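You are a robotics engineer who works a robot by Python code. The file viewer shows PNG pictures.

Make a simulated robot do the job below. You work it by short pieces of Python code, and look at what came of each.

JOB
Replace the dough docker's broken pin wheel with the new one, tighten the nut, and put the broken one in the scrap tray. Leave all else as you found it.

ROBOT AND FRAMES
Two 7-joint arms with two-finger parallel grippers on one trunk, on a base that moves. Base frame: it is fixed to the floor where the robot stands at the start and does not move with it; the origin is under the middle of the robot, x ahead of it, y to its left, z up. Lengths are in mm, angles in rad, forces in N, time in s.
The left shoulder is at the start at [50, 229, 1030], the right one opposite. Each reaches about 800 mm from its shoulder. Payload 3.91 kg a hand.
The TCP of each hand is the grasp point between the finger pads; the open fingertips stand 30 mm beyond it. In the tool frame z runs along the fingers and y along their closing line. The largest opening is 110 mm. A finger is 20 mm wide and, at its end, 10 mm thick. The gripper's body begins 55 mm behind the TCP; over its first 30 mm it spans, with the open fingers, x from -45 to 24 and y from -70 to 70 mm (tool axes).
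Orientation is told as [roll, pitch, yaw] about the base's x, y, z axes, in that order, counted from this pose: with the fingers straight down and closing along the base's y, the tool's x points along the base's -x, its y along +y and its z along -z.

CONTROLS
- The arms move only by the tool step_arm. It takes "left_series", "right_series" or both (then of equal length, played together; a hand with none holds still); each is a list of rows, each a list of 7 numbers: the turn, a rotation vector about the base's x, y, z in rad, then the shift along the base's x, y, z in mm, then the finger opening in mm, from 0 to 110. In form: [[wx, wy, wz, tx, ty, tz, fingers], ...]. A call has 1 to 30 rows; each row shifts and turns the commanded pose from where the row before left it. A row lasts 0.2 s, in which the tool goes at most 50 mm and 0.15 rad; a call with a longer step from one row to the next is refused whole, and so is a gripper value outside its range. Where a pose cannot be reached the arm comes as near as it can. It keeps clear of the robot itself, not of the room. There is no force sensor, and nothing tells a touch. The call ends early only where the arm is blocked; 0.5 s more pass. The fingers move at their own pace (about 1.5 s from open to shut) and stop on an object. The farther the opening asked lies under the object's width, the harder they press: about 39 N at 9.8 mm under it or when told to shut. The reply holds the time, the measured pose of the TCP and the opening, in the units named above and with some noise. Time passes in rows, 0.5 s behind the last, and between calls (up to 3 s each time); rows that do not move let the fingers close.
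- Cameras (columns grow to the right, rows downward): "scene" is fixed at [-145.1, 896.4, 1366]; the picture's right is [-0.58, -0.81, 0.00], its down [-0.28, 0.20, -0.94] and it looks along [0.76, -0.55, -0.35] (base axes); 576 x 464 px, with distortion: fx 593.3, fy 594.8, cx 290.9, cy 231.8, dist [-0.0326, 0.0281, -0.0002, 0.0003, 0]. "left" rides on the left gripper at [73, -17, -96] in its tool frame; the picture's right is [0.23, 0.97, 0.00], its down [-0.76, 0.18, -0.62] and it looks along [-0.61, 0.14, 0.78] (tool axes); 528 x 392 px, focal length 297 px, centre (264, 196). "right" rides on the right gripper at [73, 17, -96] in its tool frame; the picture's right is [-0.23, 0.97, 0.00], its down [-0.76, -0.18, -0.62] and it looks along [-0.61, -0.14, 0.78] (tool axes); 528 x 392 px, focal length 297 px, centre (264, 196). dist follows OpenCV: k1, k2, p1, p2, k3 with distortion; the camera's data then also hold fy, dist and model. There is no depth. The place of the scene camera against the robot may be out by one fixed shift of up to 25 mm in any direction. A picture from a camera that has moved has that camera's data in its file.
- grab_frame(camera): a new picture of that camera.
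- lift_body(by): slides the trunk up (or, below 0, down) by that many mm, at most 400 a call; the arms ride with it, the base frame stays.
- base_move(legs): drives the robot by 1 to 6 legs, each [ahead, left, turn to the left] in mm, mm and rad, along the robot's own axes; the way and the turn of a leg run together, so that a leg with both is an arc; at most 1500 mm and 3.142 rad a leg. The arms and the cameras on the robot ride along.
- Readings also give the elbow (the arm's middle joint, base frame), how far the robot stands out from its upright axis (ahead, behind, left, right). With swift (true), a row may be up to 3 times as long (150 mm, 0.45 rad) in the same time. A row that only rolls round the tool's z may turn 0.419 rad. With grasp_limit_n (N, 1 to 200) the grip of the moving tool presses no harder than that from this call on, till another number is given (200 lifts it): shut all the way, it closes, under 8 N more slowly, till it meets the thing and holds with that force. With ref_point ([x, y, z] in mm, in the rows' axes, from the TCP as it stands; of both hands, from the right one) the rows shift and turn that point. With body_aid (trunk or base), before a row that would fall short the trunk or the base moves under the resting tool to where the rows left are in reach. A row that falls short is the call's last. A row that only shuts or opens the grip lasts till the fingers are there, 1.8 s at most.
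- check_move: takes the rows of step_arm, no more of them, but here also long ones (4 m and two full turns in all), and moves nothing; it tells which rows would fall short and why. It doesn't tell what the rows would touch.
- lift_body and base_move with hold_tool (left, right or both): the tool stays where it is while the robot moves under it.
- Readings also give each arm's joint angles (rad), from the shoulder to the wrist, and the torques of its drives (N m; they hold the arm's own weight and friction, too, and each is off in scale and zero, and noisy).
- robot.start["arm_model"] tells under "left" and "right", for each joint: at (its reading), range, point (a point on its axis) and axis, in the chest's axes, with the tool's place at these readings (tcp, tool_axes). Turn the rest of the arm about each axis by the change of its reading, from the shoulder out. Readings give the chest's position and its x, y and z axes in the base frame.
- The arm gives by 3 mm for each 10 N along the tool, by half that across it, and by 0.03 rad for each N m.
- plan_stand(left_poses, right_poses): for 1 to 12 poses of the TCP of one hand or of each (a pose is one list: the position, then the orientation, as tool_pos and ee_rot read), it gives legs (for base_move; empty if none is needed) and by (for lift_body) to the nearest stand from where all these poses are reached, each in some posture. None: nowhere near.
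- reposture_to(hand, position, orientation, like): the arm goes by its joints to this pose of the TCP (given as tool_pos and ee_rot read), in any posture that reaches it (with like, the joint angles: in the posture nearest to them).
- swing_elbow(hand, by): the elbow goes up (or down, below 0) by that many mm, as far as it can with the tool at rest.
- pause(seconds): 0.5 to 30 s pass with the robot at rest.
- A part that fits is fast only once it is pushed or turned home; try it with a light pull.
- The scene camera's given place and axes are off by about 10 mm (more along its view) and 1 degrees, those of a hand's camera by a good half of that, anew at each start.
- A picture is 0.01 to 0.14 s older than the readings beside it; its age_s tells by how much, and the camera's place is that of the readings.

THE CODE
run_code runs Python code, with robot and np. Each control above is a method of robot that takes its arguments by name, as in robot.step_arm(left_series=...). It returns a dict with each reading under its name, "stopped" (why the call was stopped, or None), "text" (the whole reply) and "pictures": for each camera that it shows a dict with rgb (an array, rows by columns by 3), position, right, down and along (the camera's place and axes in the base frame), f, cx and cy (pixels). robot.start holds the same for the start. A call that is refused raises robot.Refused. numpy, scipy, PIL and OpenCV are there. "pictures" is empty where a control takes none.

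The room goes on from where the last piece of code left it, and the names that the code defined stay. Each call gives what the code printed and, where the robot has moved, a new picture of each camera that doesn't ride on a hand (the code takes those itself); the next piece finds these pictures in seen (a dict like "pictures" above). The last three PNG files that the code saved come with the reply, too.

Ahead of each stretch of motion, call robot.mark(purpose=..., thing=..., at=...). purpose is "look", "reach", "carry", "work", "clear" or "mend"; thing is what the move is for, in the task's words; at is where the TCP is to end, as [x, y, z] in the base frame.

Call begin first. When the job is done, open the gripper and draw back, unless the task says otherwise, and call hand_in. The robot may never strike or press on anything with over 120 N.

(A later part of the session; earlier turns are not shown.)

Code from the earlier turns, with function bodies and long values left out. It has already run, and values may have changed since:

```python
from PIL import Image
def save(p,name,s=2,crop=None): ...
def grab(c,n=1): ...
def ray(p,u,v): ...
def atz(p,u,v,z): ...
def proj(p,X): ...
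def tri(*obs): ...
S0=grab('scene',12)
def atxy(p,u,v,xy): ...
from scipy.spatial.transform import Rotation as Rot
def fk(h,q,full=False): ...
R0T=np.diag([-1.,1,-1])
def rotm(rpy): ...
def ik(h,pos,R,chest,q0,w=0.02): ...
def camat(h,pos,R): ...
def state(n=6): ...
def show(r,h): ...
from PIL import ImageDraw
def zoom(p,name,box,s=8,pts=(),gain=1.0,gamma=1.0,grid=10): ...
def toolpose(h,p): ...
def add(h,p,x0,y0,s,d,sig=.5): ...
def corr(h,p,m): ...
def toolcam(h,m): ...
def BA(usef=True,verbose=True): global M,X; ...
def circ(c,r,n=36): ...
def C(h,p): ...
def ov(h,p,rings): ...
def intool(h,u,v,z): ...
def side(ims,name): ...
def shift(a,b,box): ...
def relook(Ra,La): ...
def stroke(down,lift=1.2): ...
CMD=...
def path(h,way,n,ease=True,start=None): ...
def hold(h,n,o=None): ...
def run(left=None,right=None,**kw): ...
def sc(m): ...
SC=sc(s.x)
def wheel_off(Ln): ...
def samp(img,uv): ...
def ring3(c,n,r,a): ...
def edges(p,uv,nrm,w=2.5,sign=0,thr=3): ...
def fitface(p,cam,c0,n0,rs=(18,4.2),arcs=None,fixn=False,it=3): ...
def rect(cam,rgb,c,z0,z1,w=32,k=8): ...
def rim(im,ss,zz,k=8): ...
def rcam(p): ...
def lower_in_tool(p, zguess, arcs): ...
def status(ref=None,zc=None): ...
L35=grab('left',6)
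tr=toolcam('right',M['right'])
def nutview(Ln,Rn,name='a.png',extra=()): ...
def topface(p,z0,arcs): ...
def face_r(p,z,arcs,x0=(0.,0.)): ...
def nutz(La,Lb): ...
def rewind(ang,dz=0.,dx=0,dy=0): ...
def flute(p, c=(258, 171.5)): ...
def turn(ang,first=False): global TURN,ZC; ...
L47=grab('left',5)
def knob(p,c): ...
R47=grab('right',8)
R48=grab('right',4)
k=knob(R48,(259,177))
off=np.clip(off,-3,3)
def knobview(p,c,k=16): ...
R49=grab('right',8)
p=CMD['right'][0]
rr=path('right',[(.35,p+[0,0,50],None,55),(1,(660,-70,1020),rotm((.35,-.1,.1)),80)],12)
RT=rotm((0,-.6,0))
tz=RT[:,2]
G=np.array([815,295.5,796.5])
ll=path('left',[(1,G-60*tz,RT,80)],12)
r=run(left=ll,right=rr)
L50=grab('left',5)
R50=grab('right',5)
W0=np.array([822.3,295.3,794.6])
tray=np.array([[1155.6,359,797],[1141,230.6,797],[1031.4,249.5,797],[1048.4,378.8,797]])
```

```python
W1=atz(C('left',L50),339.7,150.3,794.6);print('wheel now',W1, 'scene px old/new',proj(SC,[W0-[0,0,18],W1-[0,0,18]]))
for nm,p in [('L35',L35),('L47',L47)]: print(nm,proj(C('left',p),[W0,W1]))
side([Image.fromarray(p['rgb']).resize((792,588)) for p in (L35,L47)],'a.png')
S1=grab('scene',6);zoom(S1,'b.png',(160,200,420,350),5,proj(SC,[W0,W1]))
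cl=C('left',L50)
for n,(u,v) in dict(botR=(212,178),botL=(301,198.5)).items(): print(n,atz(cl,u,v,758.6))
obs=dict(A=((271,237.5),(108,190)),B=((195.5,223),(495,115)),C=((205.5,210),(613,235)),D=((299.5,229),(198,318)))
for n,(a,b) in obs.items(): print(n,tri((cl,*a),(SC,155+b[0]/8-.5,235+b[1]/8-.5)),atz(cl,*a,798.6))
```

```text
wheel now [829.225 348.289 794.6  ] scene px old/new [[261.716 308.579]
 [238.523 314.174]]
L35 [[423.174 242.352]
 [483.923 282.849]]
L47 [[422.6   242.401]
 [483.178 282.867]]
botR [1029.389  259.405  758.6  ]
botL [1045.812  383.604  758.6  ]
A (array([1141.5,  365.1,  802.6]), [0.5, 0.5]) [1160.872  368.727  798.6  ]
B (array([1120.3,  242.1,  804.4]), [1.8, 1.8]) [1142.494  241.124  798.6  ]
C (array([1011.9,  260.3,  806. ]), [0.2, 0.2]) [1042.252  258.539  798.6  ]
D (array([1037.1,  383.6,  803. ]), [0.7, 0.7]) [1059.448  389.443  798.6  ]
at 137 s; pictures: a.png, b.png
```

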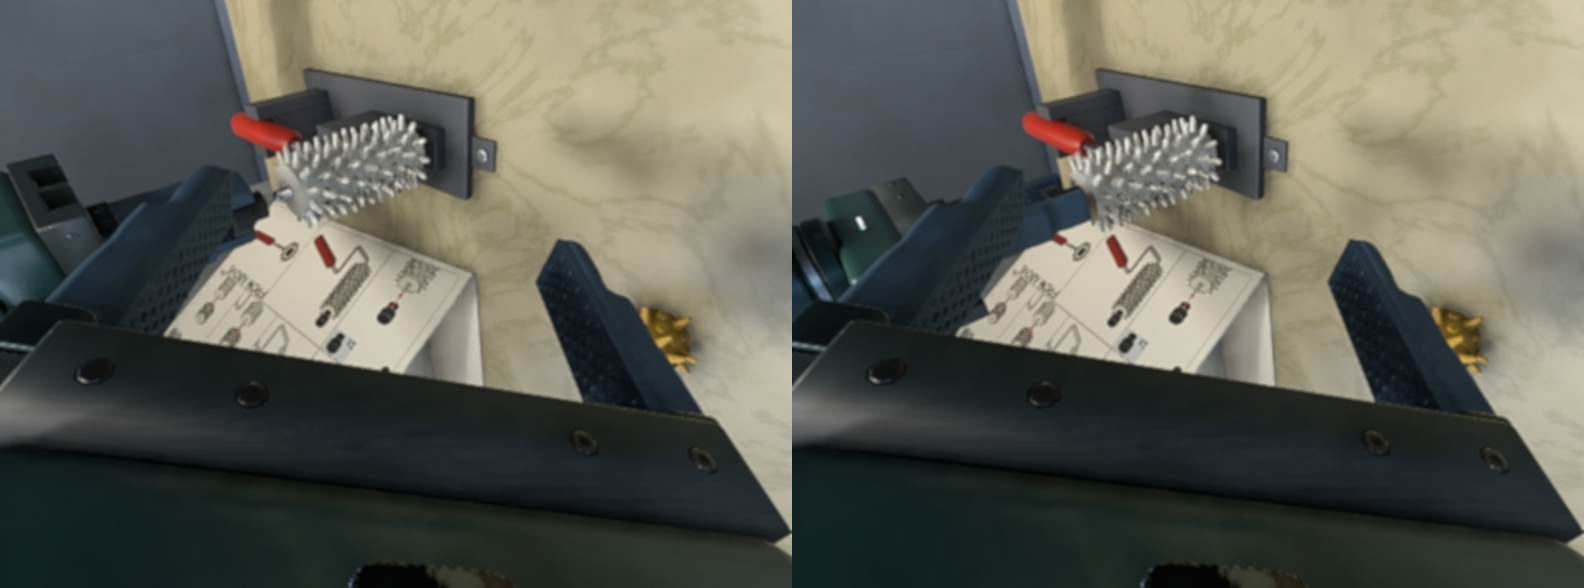

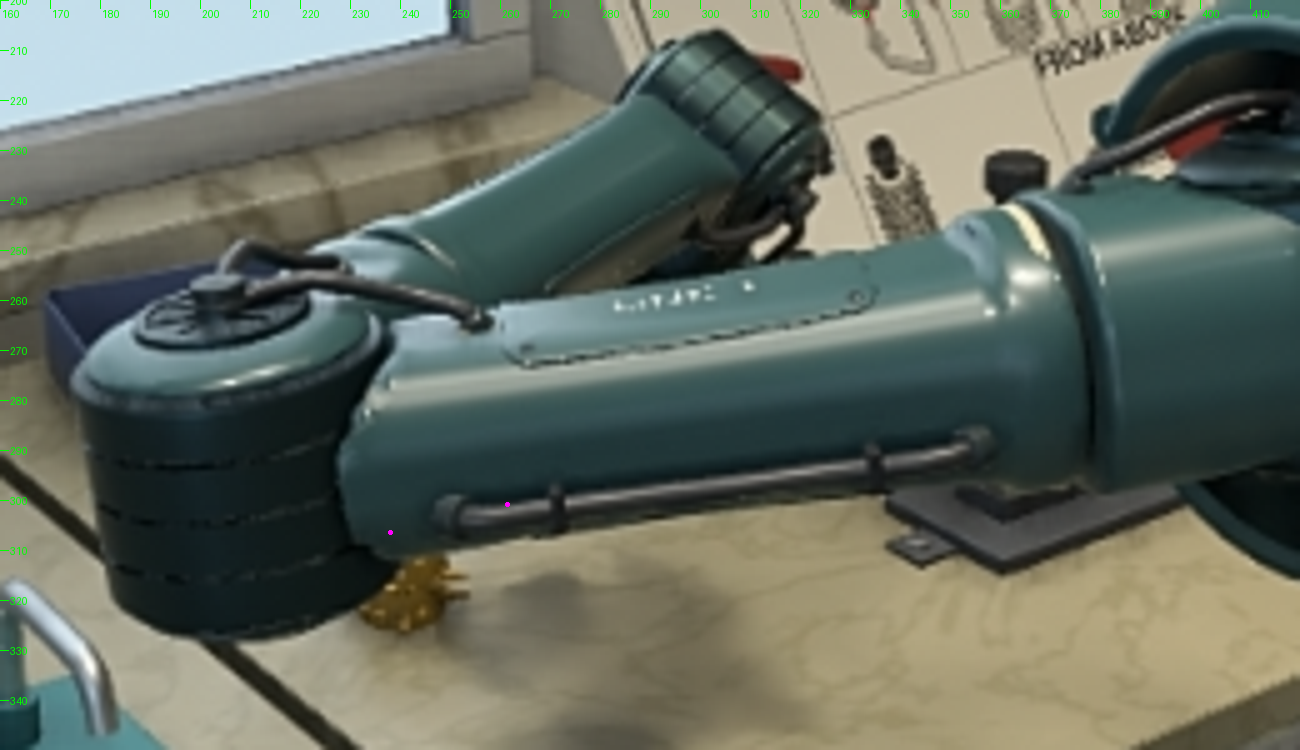

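```python
L51=grab('left',5);R51=grab('right',5)
print(shift(L50,L51,(300,85,385,150)))
cl=C('left',L51)
x,e,pts=None,None,None
rg=[(W1,18),(W1-[0,0,36],18),(W1,4.2)]
side([zoom(L51,None,(285,70,400,175),7,ov('left',L51,rg)),zoom(R51,None,(425,65,495,135),8,ov('right',R51,rg))],'a.png')
zoom(S1,'b.png',(215,295,275,335),14,np.vstack([proj(SC,circ(c,r))+.5 for c,r in rg]))
```

```text
[-0.  0.  1.]
at 137 s; pictures: a.png, b.png
```

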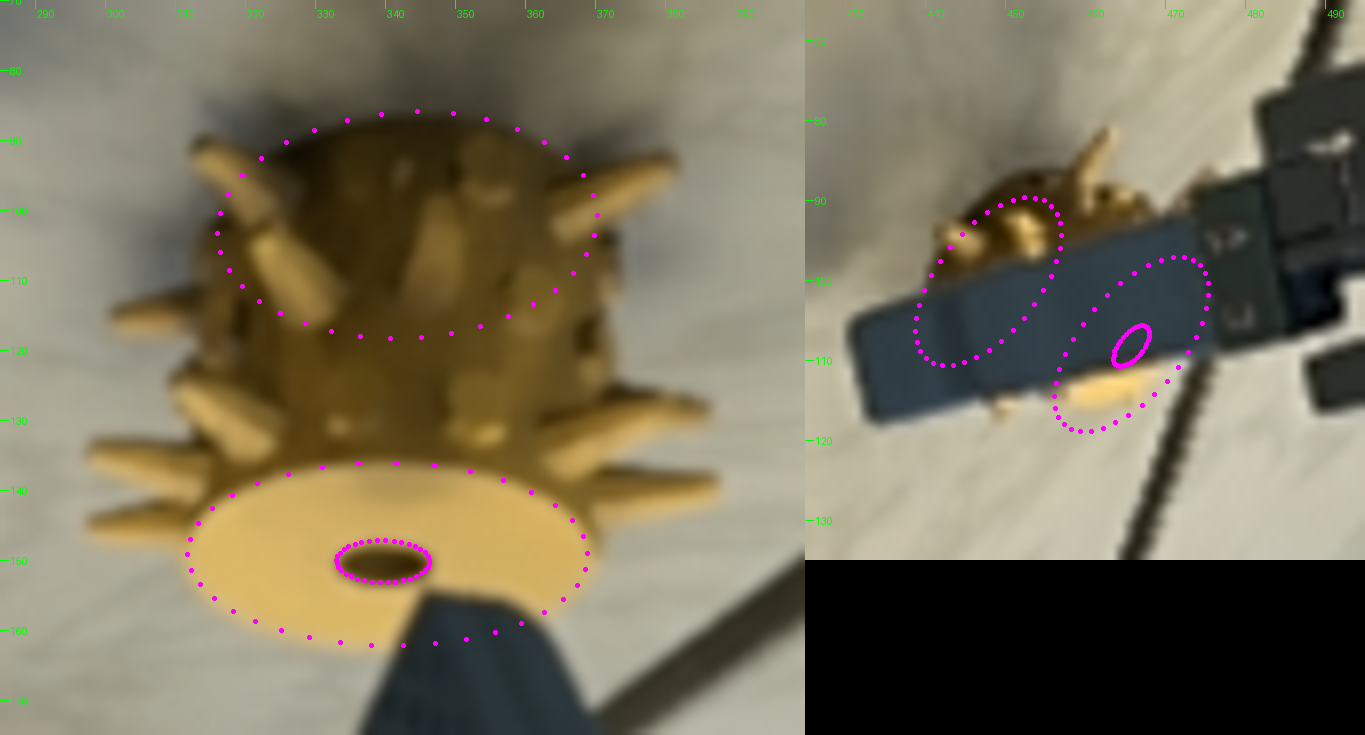

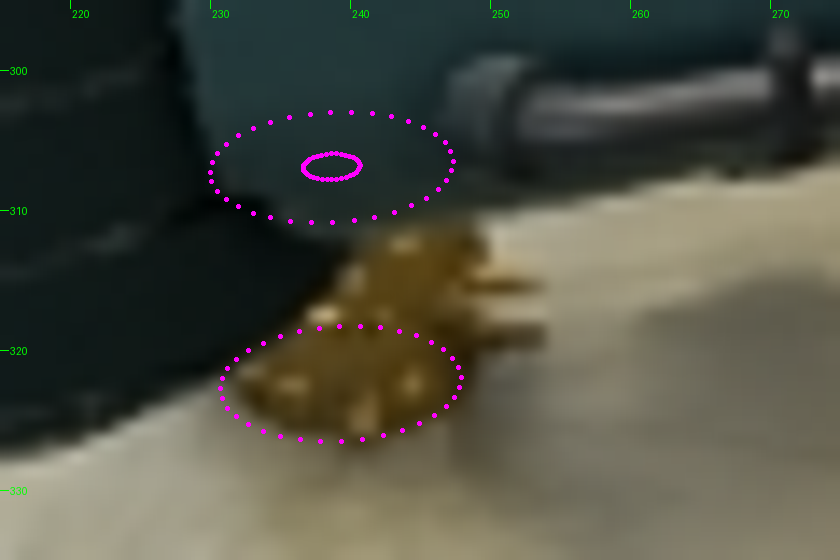

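```python
G=np.array([818.4,345.8,796.5])
robot.mark(purpose='reach',thing='broken pin wheel',at=G.tolist())
r=run(left=path('left',[(.5,(786,344,843),None,84),(1,G,None,80)],10))
L52=grab('left',4)
x,e,pts=None,None,None
W2=np.array([826.5,347,794.6]);zoom(L52,'a.png',(160,80,370,250),6,ov('left',L52,[(W2,18),(W2,4.2),(W2-[0,0,36],18)]))
print(toolpose('left',L52)[0])
```

```text
left t 139.9 stop None pos [818.2, 345.1, 796.9] rot [0.007, -0.599, -0.007] open 81.3 
   q [1.237, 1.19, -1.47, 2.103, -2.304, 1.121, -2.08] tau [8.49, 2.55, 6.35, 2.04, -0.53, -0.33, -0.05] chest [339.3, 58.6, 1034.5]
[818.939 346.362 795.576]
at 140 s; pictures: scene, a.png
```

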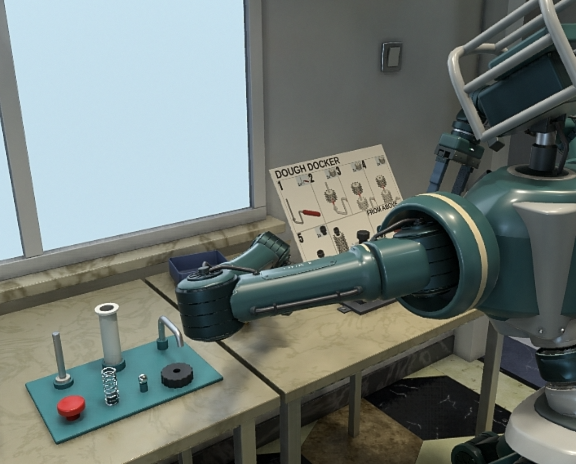

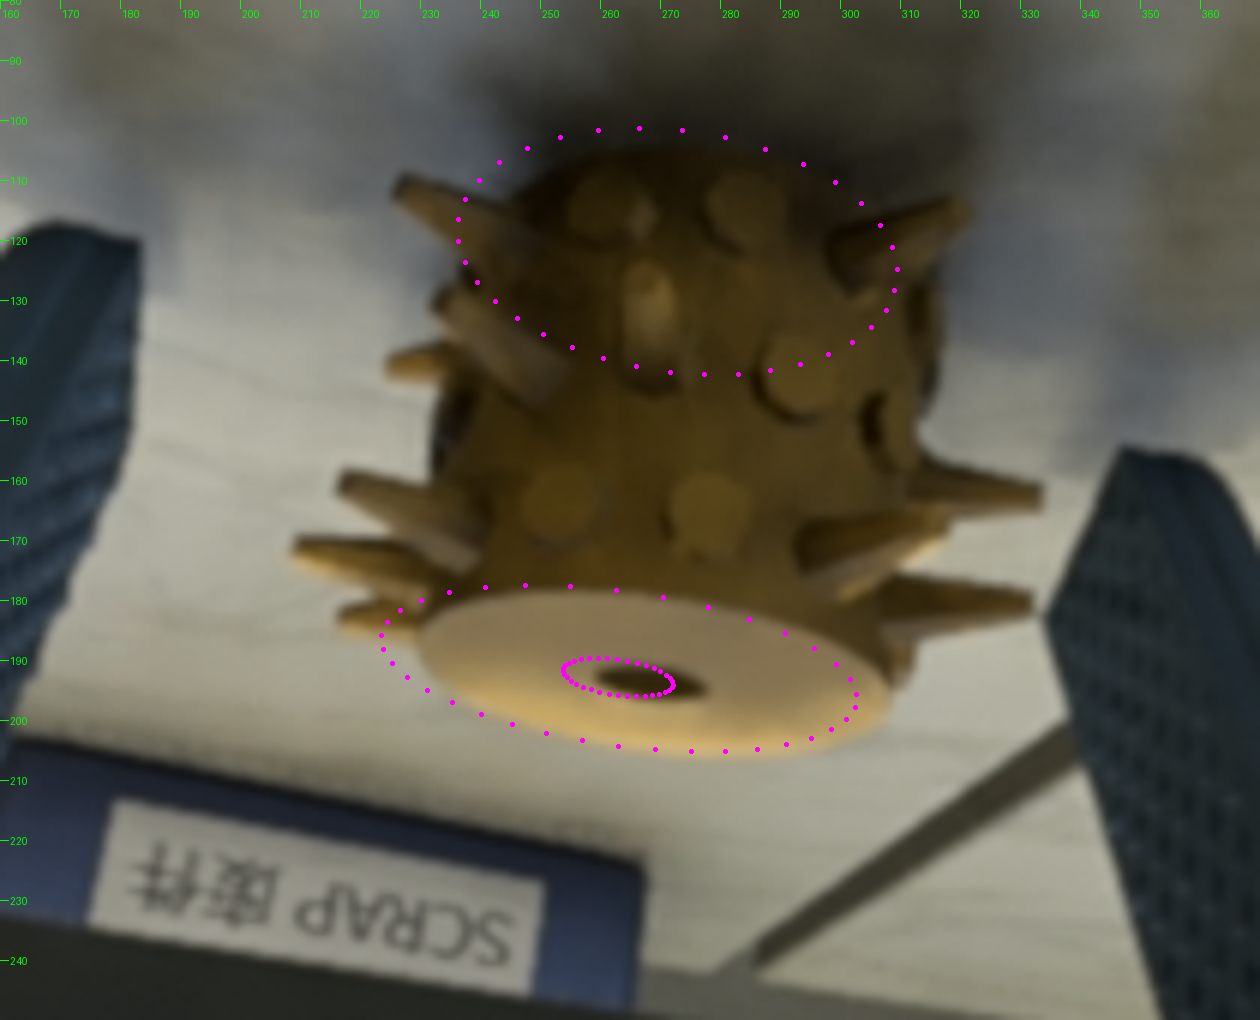

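```python
r=robot.step_arm(left_series=[[0,0,0,1,2.5,0,68],[0,0,0,0,0,0,0]],grasp_limit_n=20);CMD['left'][0]=G+[1,2.5,0];CMD['left'][2]=0;show(r,'left')
L53=grab('left',3)
robot.mark(purpose='carry',thing='broken pin wheel (to the scrap tray)',at=[1077,313,800])
p=CMD['left'][0].copy()
if 40<r['left_opening']<60:
    r=run(left=path('left',[(.25,p+[15,-2,50],None,None),(.7,(990,320,872),None,None),(1,(1072,313,865),None,None)],13))
L54=grab('left',5);print(toolpose('left',L54)[0])
side([zoom(L53,None,(160,80,370,250),3),zoom(L54,None,(100,0,430,250),3,proj(C('left',L54),np.array([[1141.5,365,802],[1122,242,802],[1020,260,802],[1040,384,802]])))],'a.png')
```

```text
left t 141.4 stop None pos [819.2, 347.5, 796.4] rot [0.007, -0.599, -0.007] open 54.2 
   q [1.237, 1.196, -1.468, 2.1, -2.3, 1.115, -2.087] tau [8.7, 1.87, 6.35, 1.71, -0.44, -0.24, -0.03] chest [339.4, 58.6, 1034.5]
left t 144.5 stop None pos [1072.3, 314.6, 863.6] rot [0.004, -0.599, -0.008] open 54.2 
   q [1.464, 0.426, -1.351, 0.805, -1.991, 1.072, -2.738] tau [17.83, -0.43, 5.02, 1.62, -0.3, -0.58, -0.09] chest [339.4, 58.6, 1034.5]
[1072.723  314.323  864.168]
at 144 s; pictures: scene, a.png
```

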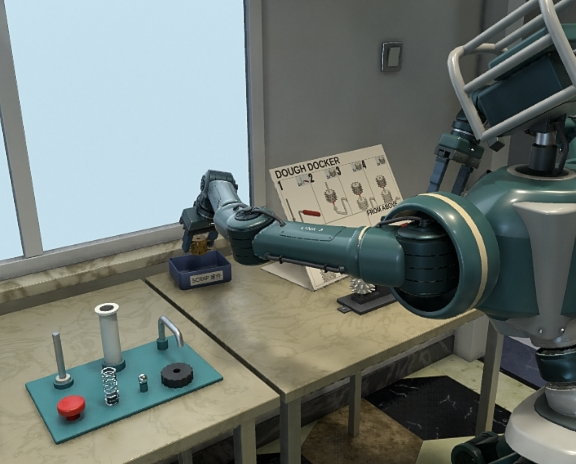

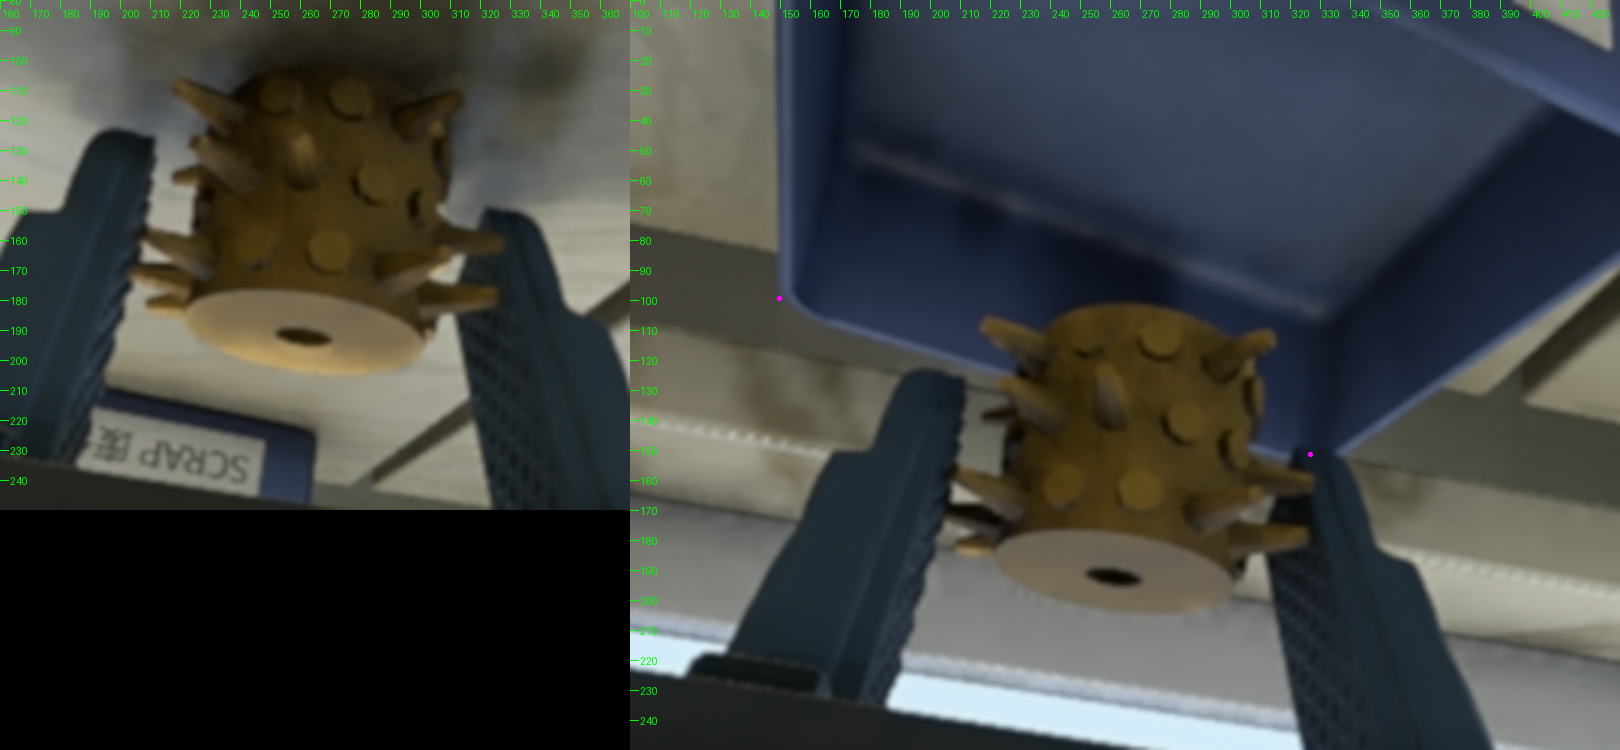

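```python
cl=C('left',L54);c50=C('left',L50)
print('B',tri((cl,152,103),(c50,195.5,223)),'A',tri((cl,330,155),(c50,271,237.5)))
for z in (800,803):
    print(z,[atz(cl,u,v,z).round() for u,v in [(152,103),(330,155),(151,5),(350,5),(429,42),(429,86)]])
print('floor far edge',[atz(cl,u,v,762).round() for u,v in [(175,50),(329,103)]])
print('wheel centre',toolpose('left',L54)[0]+[8,0,0])
save(L54,'a.png')
```

```text
B (array([1126.1,  242.5,  801.7]), [0.0, 0.0]) A (array([1143.7,  367. ,  802.4]), [1.5, 1.5])
800 [array([1129.,  242.,  800.]), array([1149.,  370.,  800.]), array([1054.,  255.,  800.]), array([1032.,  332.,  800.]), array([1039.,  369.,  800.]), array([1061.,  386.,  800.])]
803 [array([1124.,  243.,  803.]), array([1144.,  368.,  803.]), array([1052.,  256.,  803.]), array([1030.,  331.,  803.]), array([1036.,  367.,  803.]), array([1058.,  384.,  803.])]
floor far edge [array([1121.,  249.,  762.]), array([1139.,  363.,  762.])]
wheel centre [1080.723  314.323  864.168]
at 144 s; pictures: a.png
```

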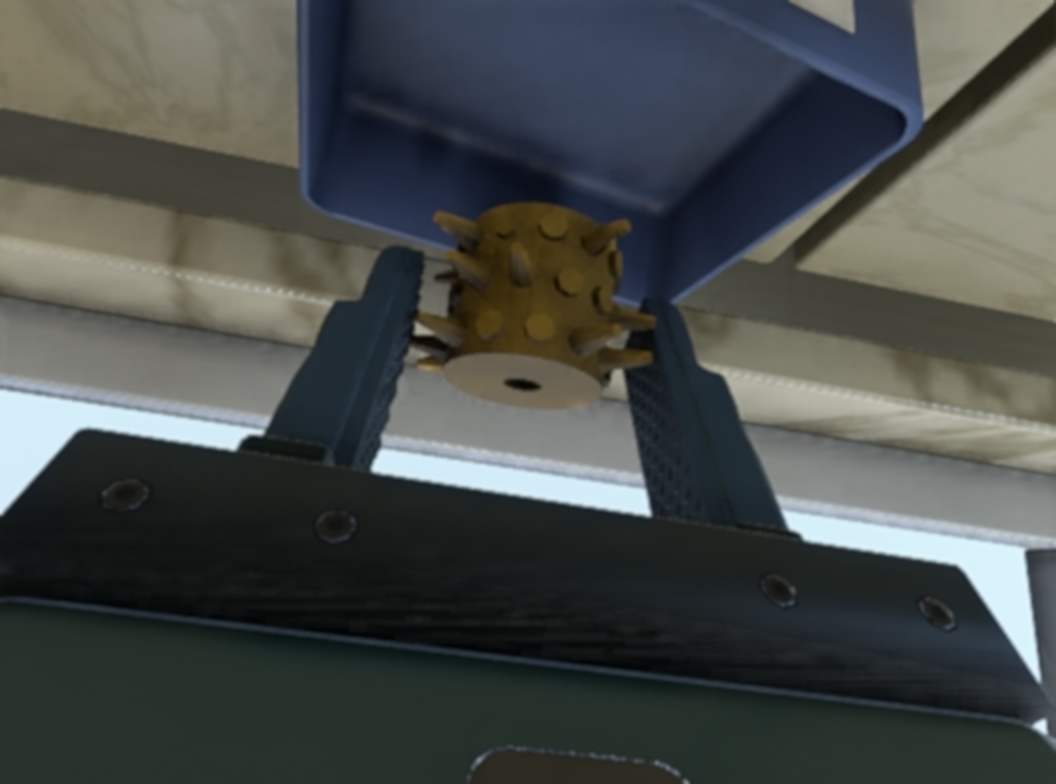

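```python
r=run(left=path('left',[(1,(1073,312.5,799.5),None,None)],6))
L55=grab('left',3)
if r is not None and r['stopped'] is None:
    robot.mark(purpose='clear',thing='broken pin wheel',at=[760,310,980])
    r=robot.step_arm(left_series=[[0,0,0,0,0,0,68]]);CMD['left'][2]=68;show(r,'left')
L56=grab('left',3)
side([zoom(p,None,(120,30,420,250),3,gamma=.7) for p in (L55,L56)],'a.png')
```

```text
left t 146.0 stop None pos [1072.1, 311.8, 799.3] rot [0.007, -0.598, -0.007] open 54.2 
   q [1.368, 0.398, -1.375, 0.75, -2.016, 0.955, -2.73] tau [16.39, 0.21, 4.62, 1.51, -0.23, -0.57, -0.04] chest [339.4, 58.6, 1034.6]
left t 146.6 stop None pos [1072.1, 311.8, 799.2] rot [0.007, -0.598, -0.007] open 68.3 
   q [1.368, 0.398, -1.375, 0.752, -2.016, 0.953, -2.728] tau [17.57, 0.36, 4.63, 1.53, -0.25, -0.51, -0.08] chest [339.4, 58.6, 1034.5]
at 147 s; pictures: scene, a.png
```

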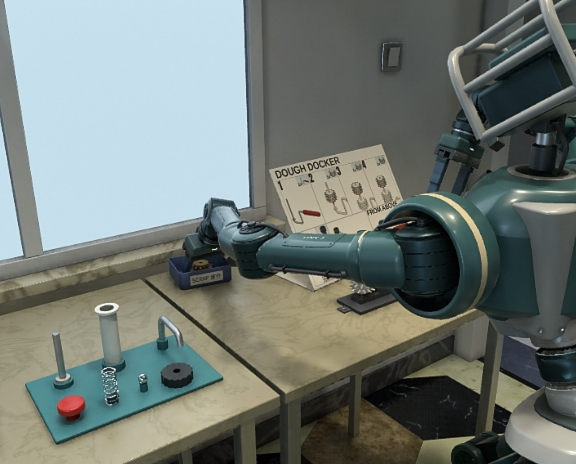

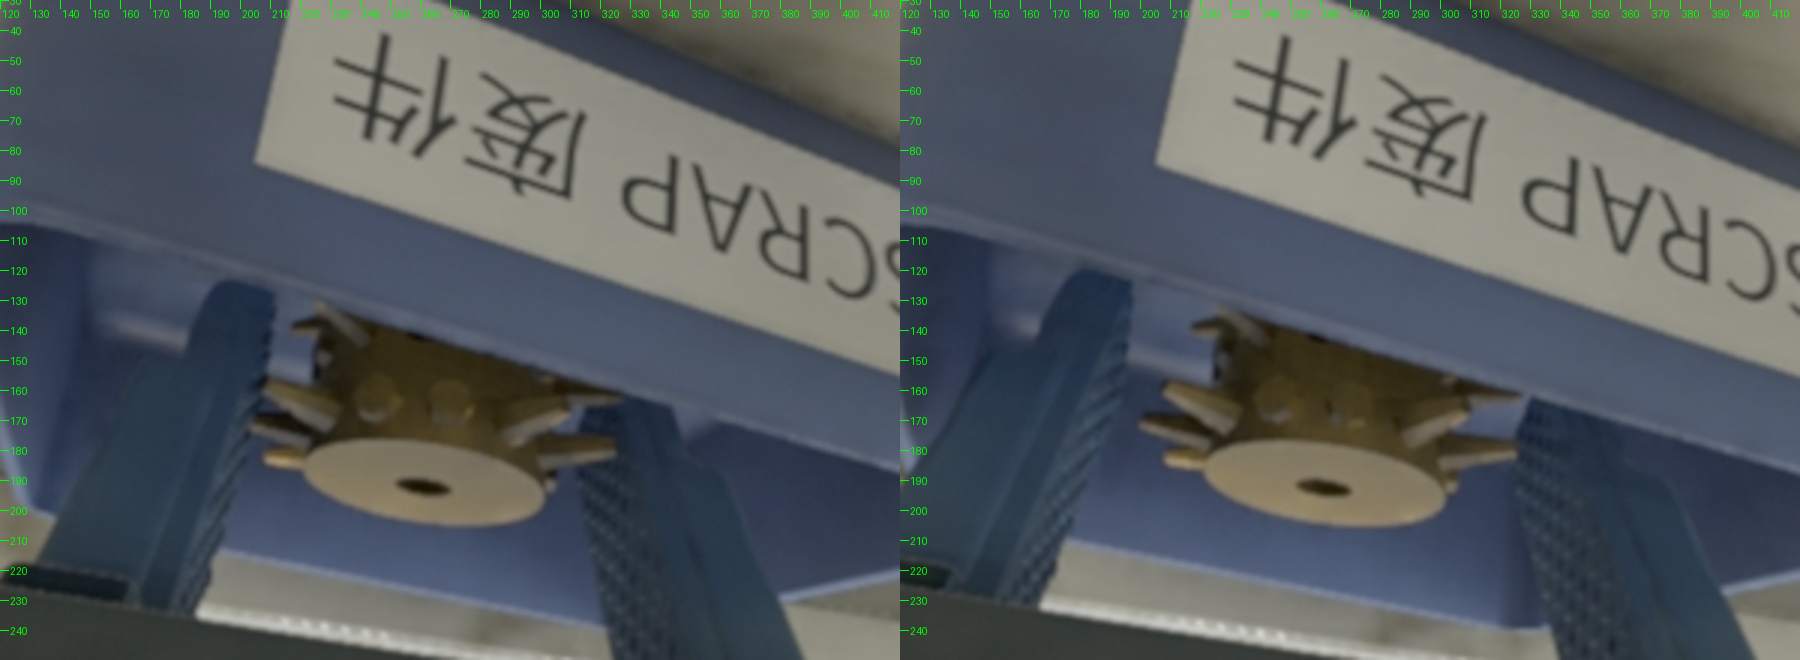

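```python
p=CMD['left'][0].copy()
robot.mark(purpose='clear',thing='scrap tray',at=[860,310,960])
r=run(left=path('left',[(.35,p+[-15,0,70],None,68),(1,(860,310,960),rotm((0,-.45,0)),100)],13))
S2=grab('scene',8);L57=grab('left',4);R57=grab('right',6)
side([zoom(S0,None,(0,130,460,460),2),zoom(S2,None,(0,130,460,460),2)],'a.png')
save(L57,'b.png');zoom(R57,'c.png',(120,30,430,200),5,gamma=.8)
```

```text
left t 150.0 stop None pos [857.9, 309.5, 959.3] rot [0.0, -0.448, -0.001] open 99.8 
   q [1.595, 0.932, -1.292, 1.847, -1.827, 1.574, -2.271] tau [11.88, 0.23, 6.65, 0.1, -0.41, -0.33, -0.03] chest [339.4, 58.6, 1034.5]
at 150 s; pictures: scene, a.png, b.png, c.png
```

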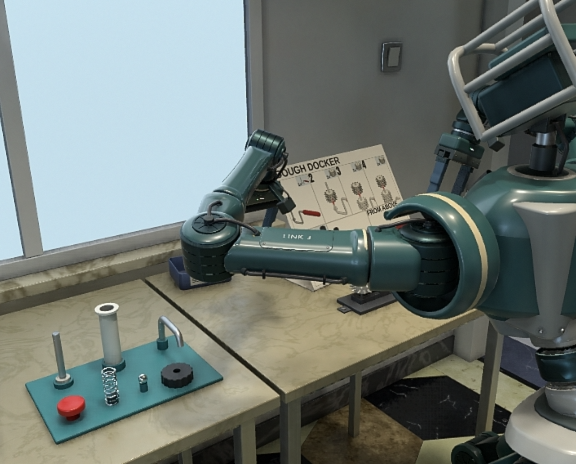

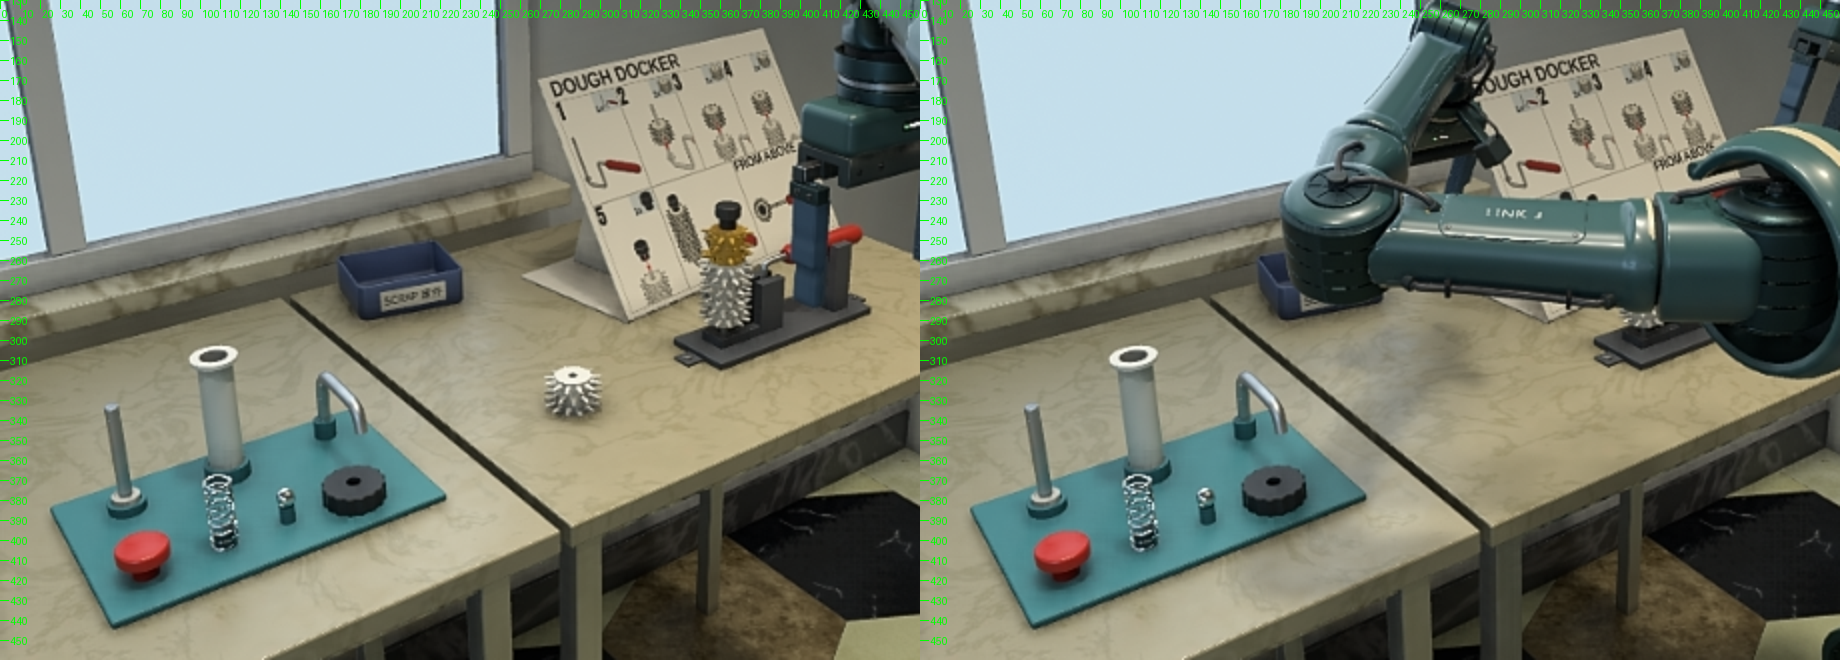

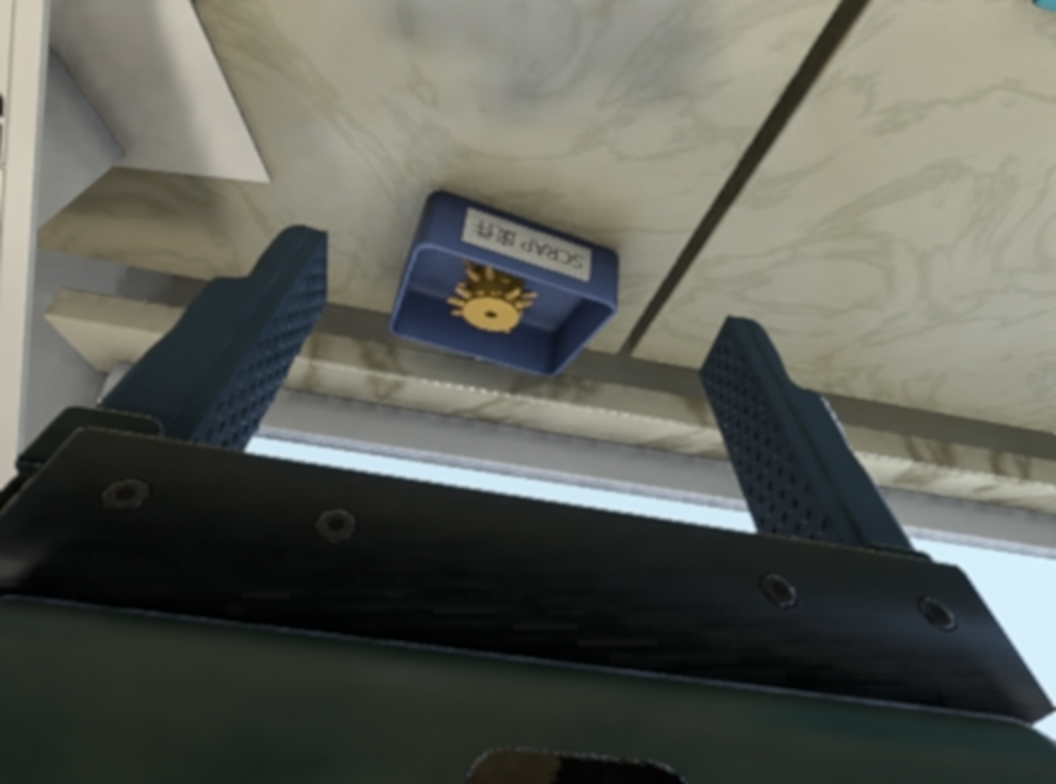

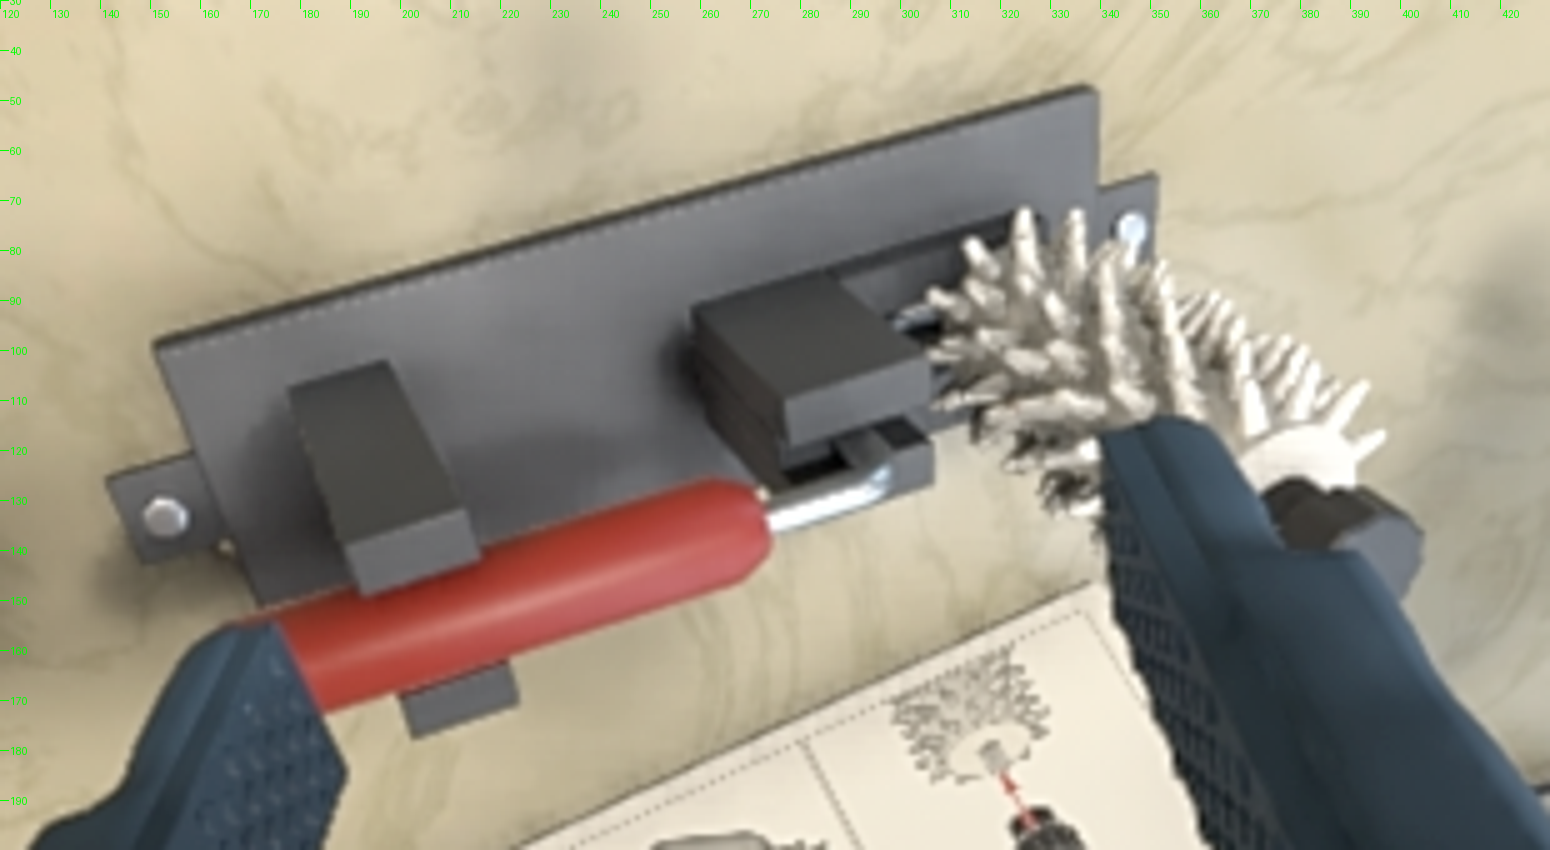

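Request:
hand_in()

```text
Handed in.
```

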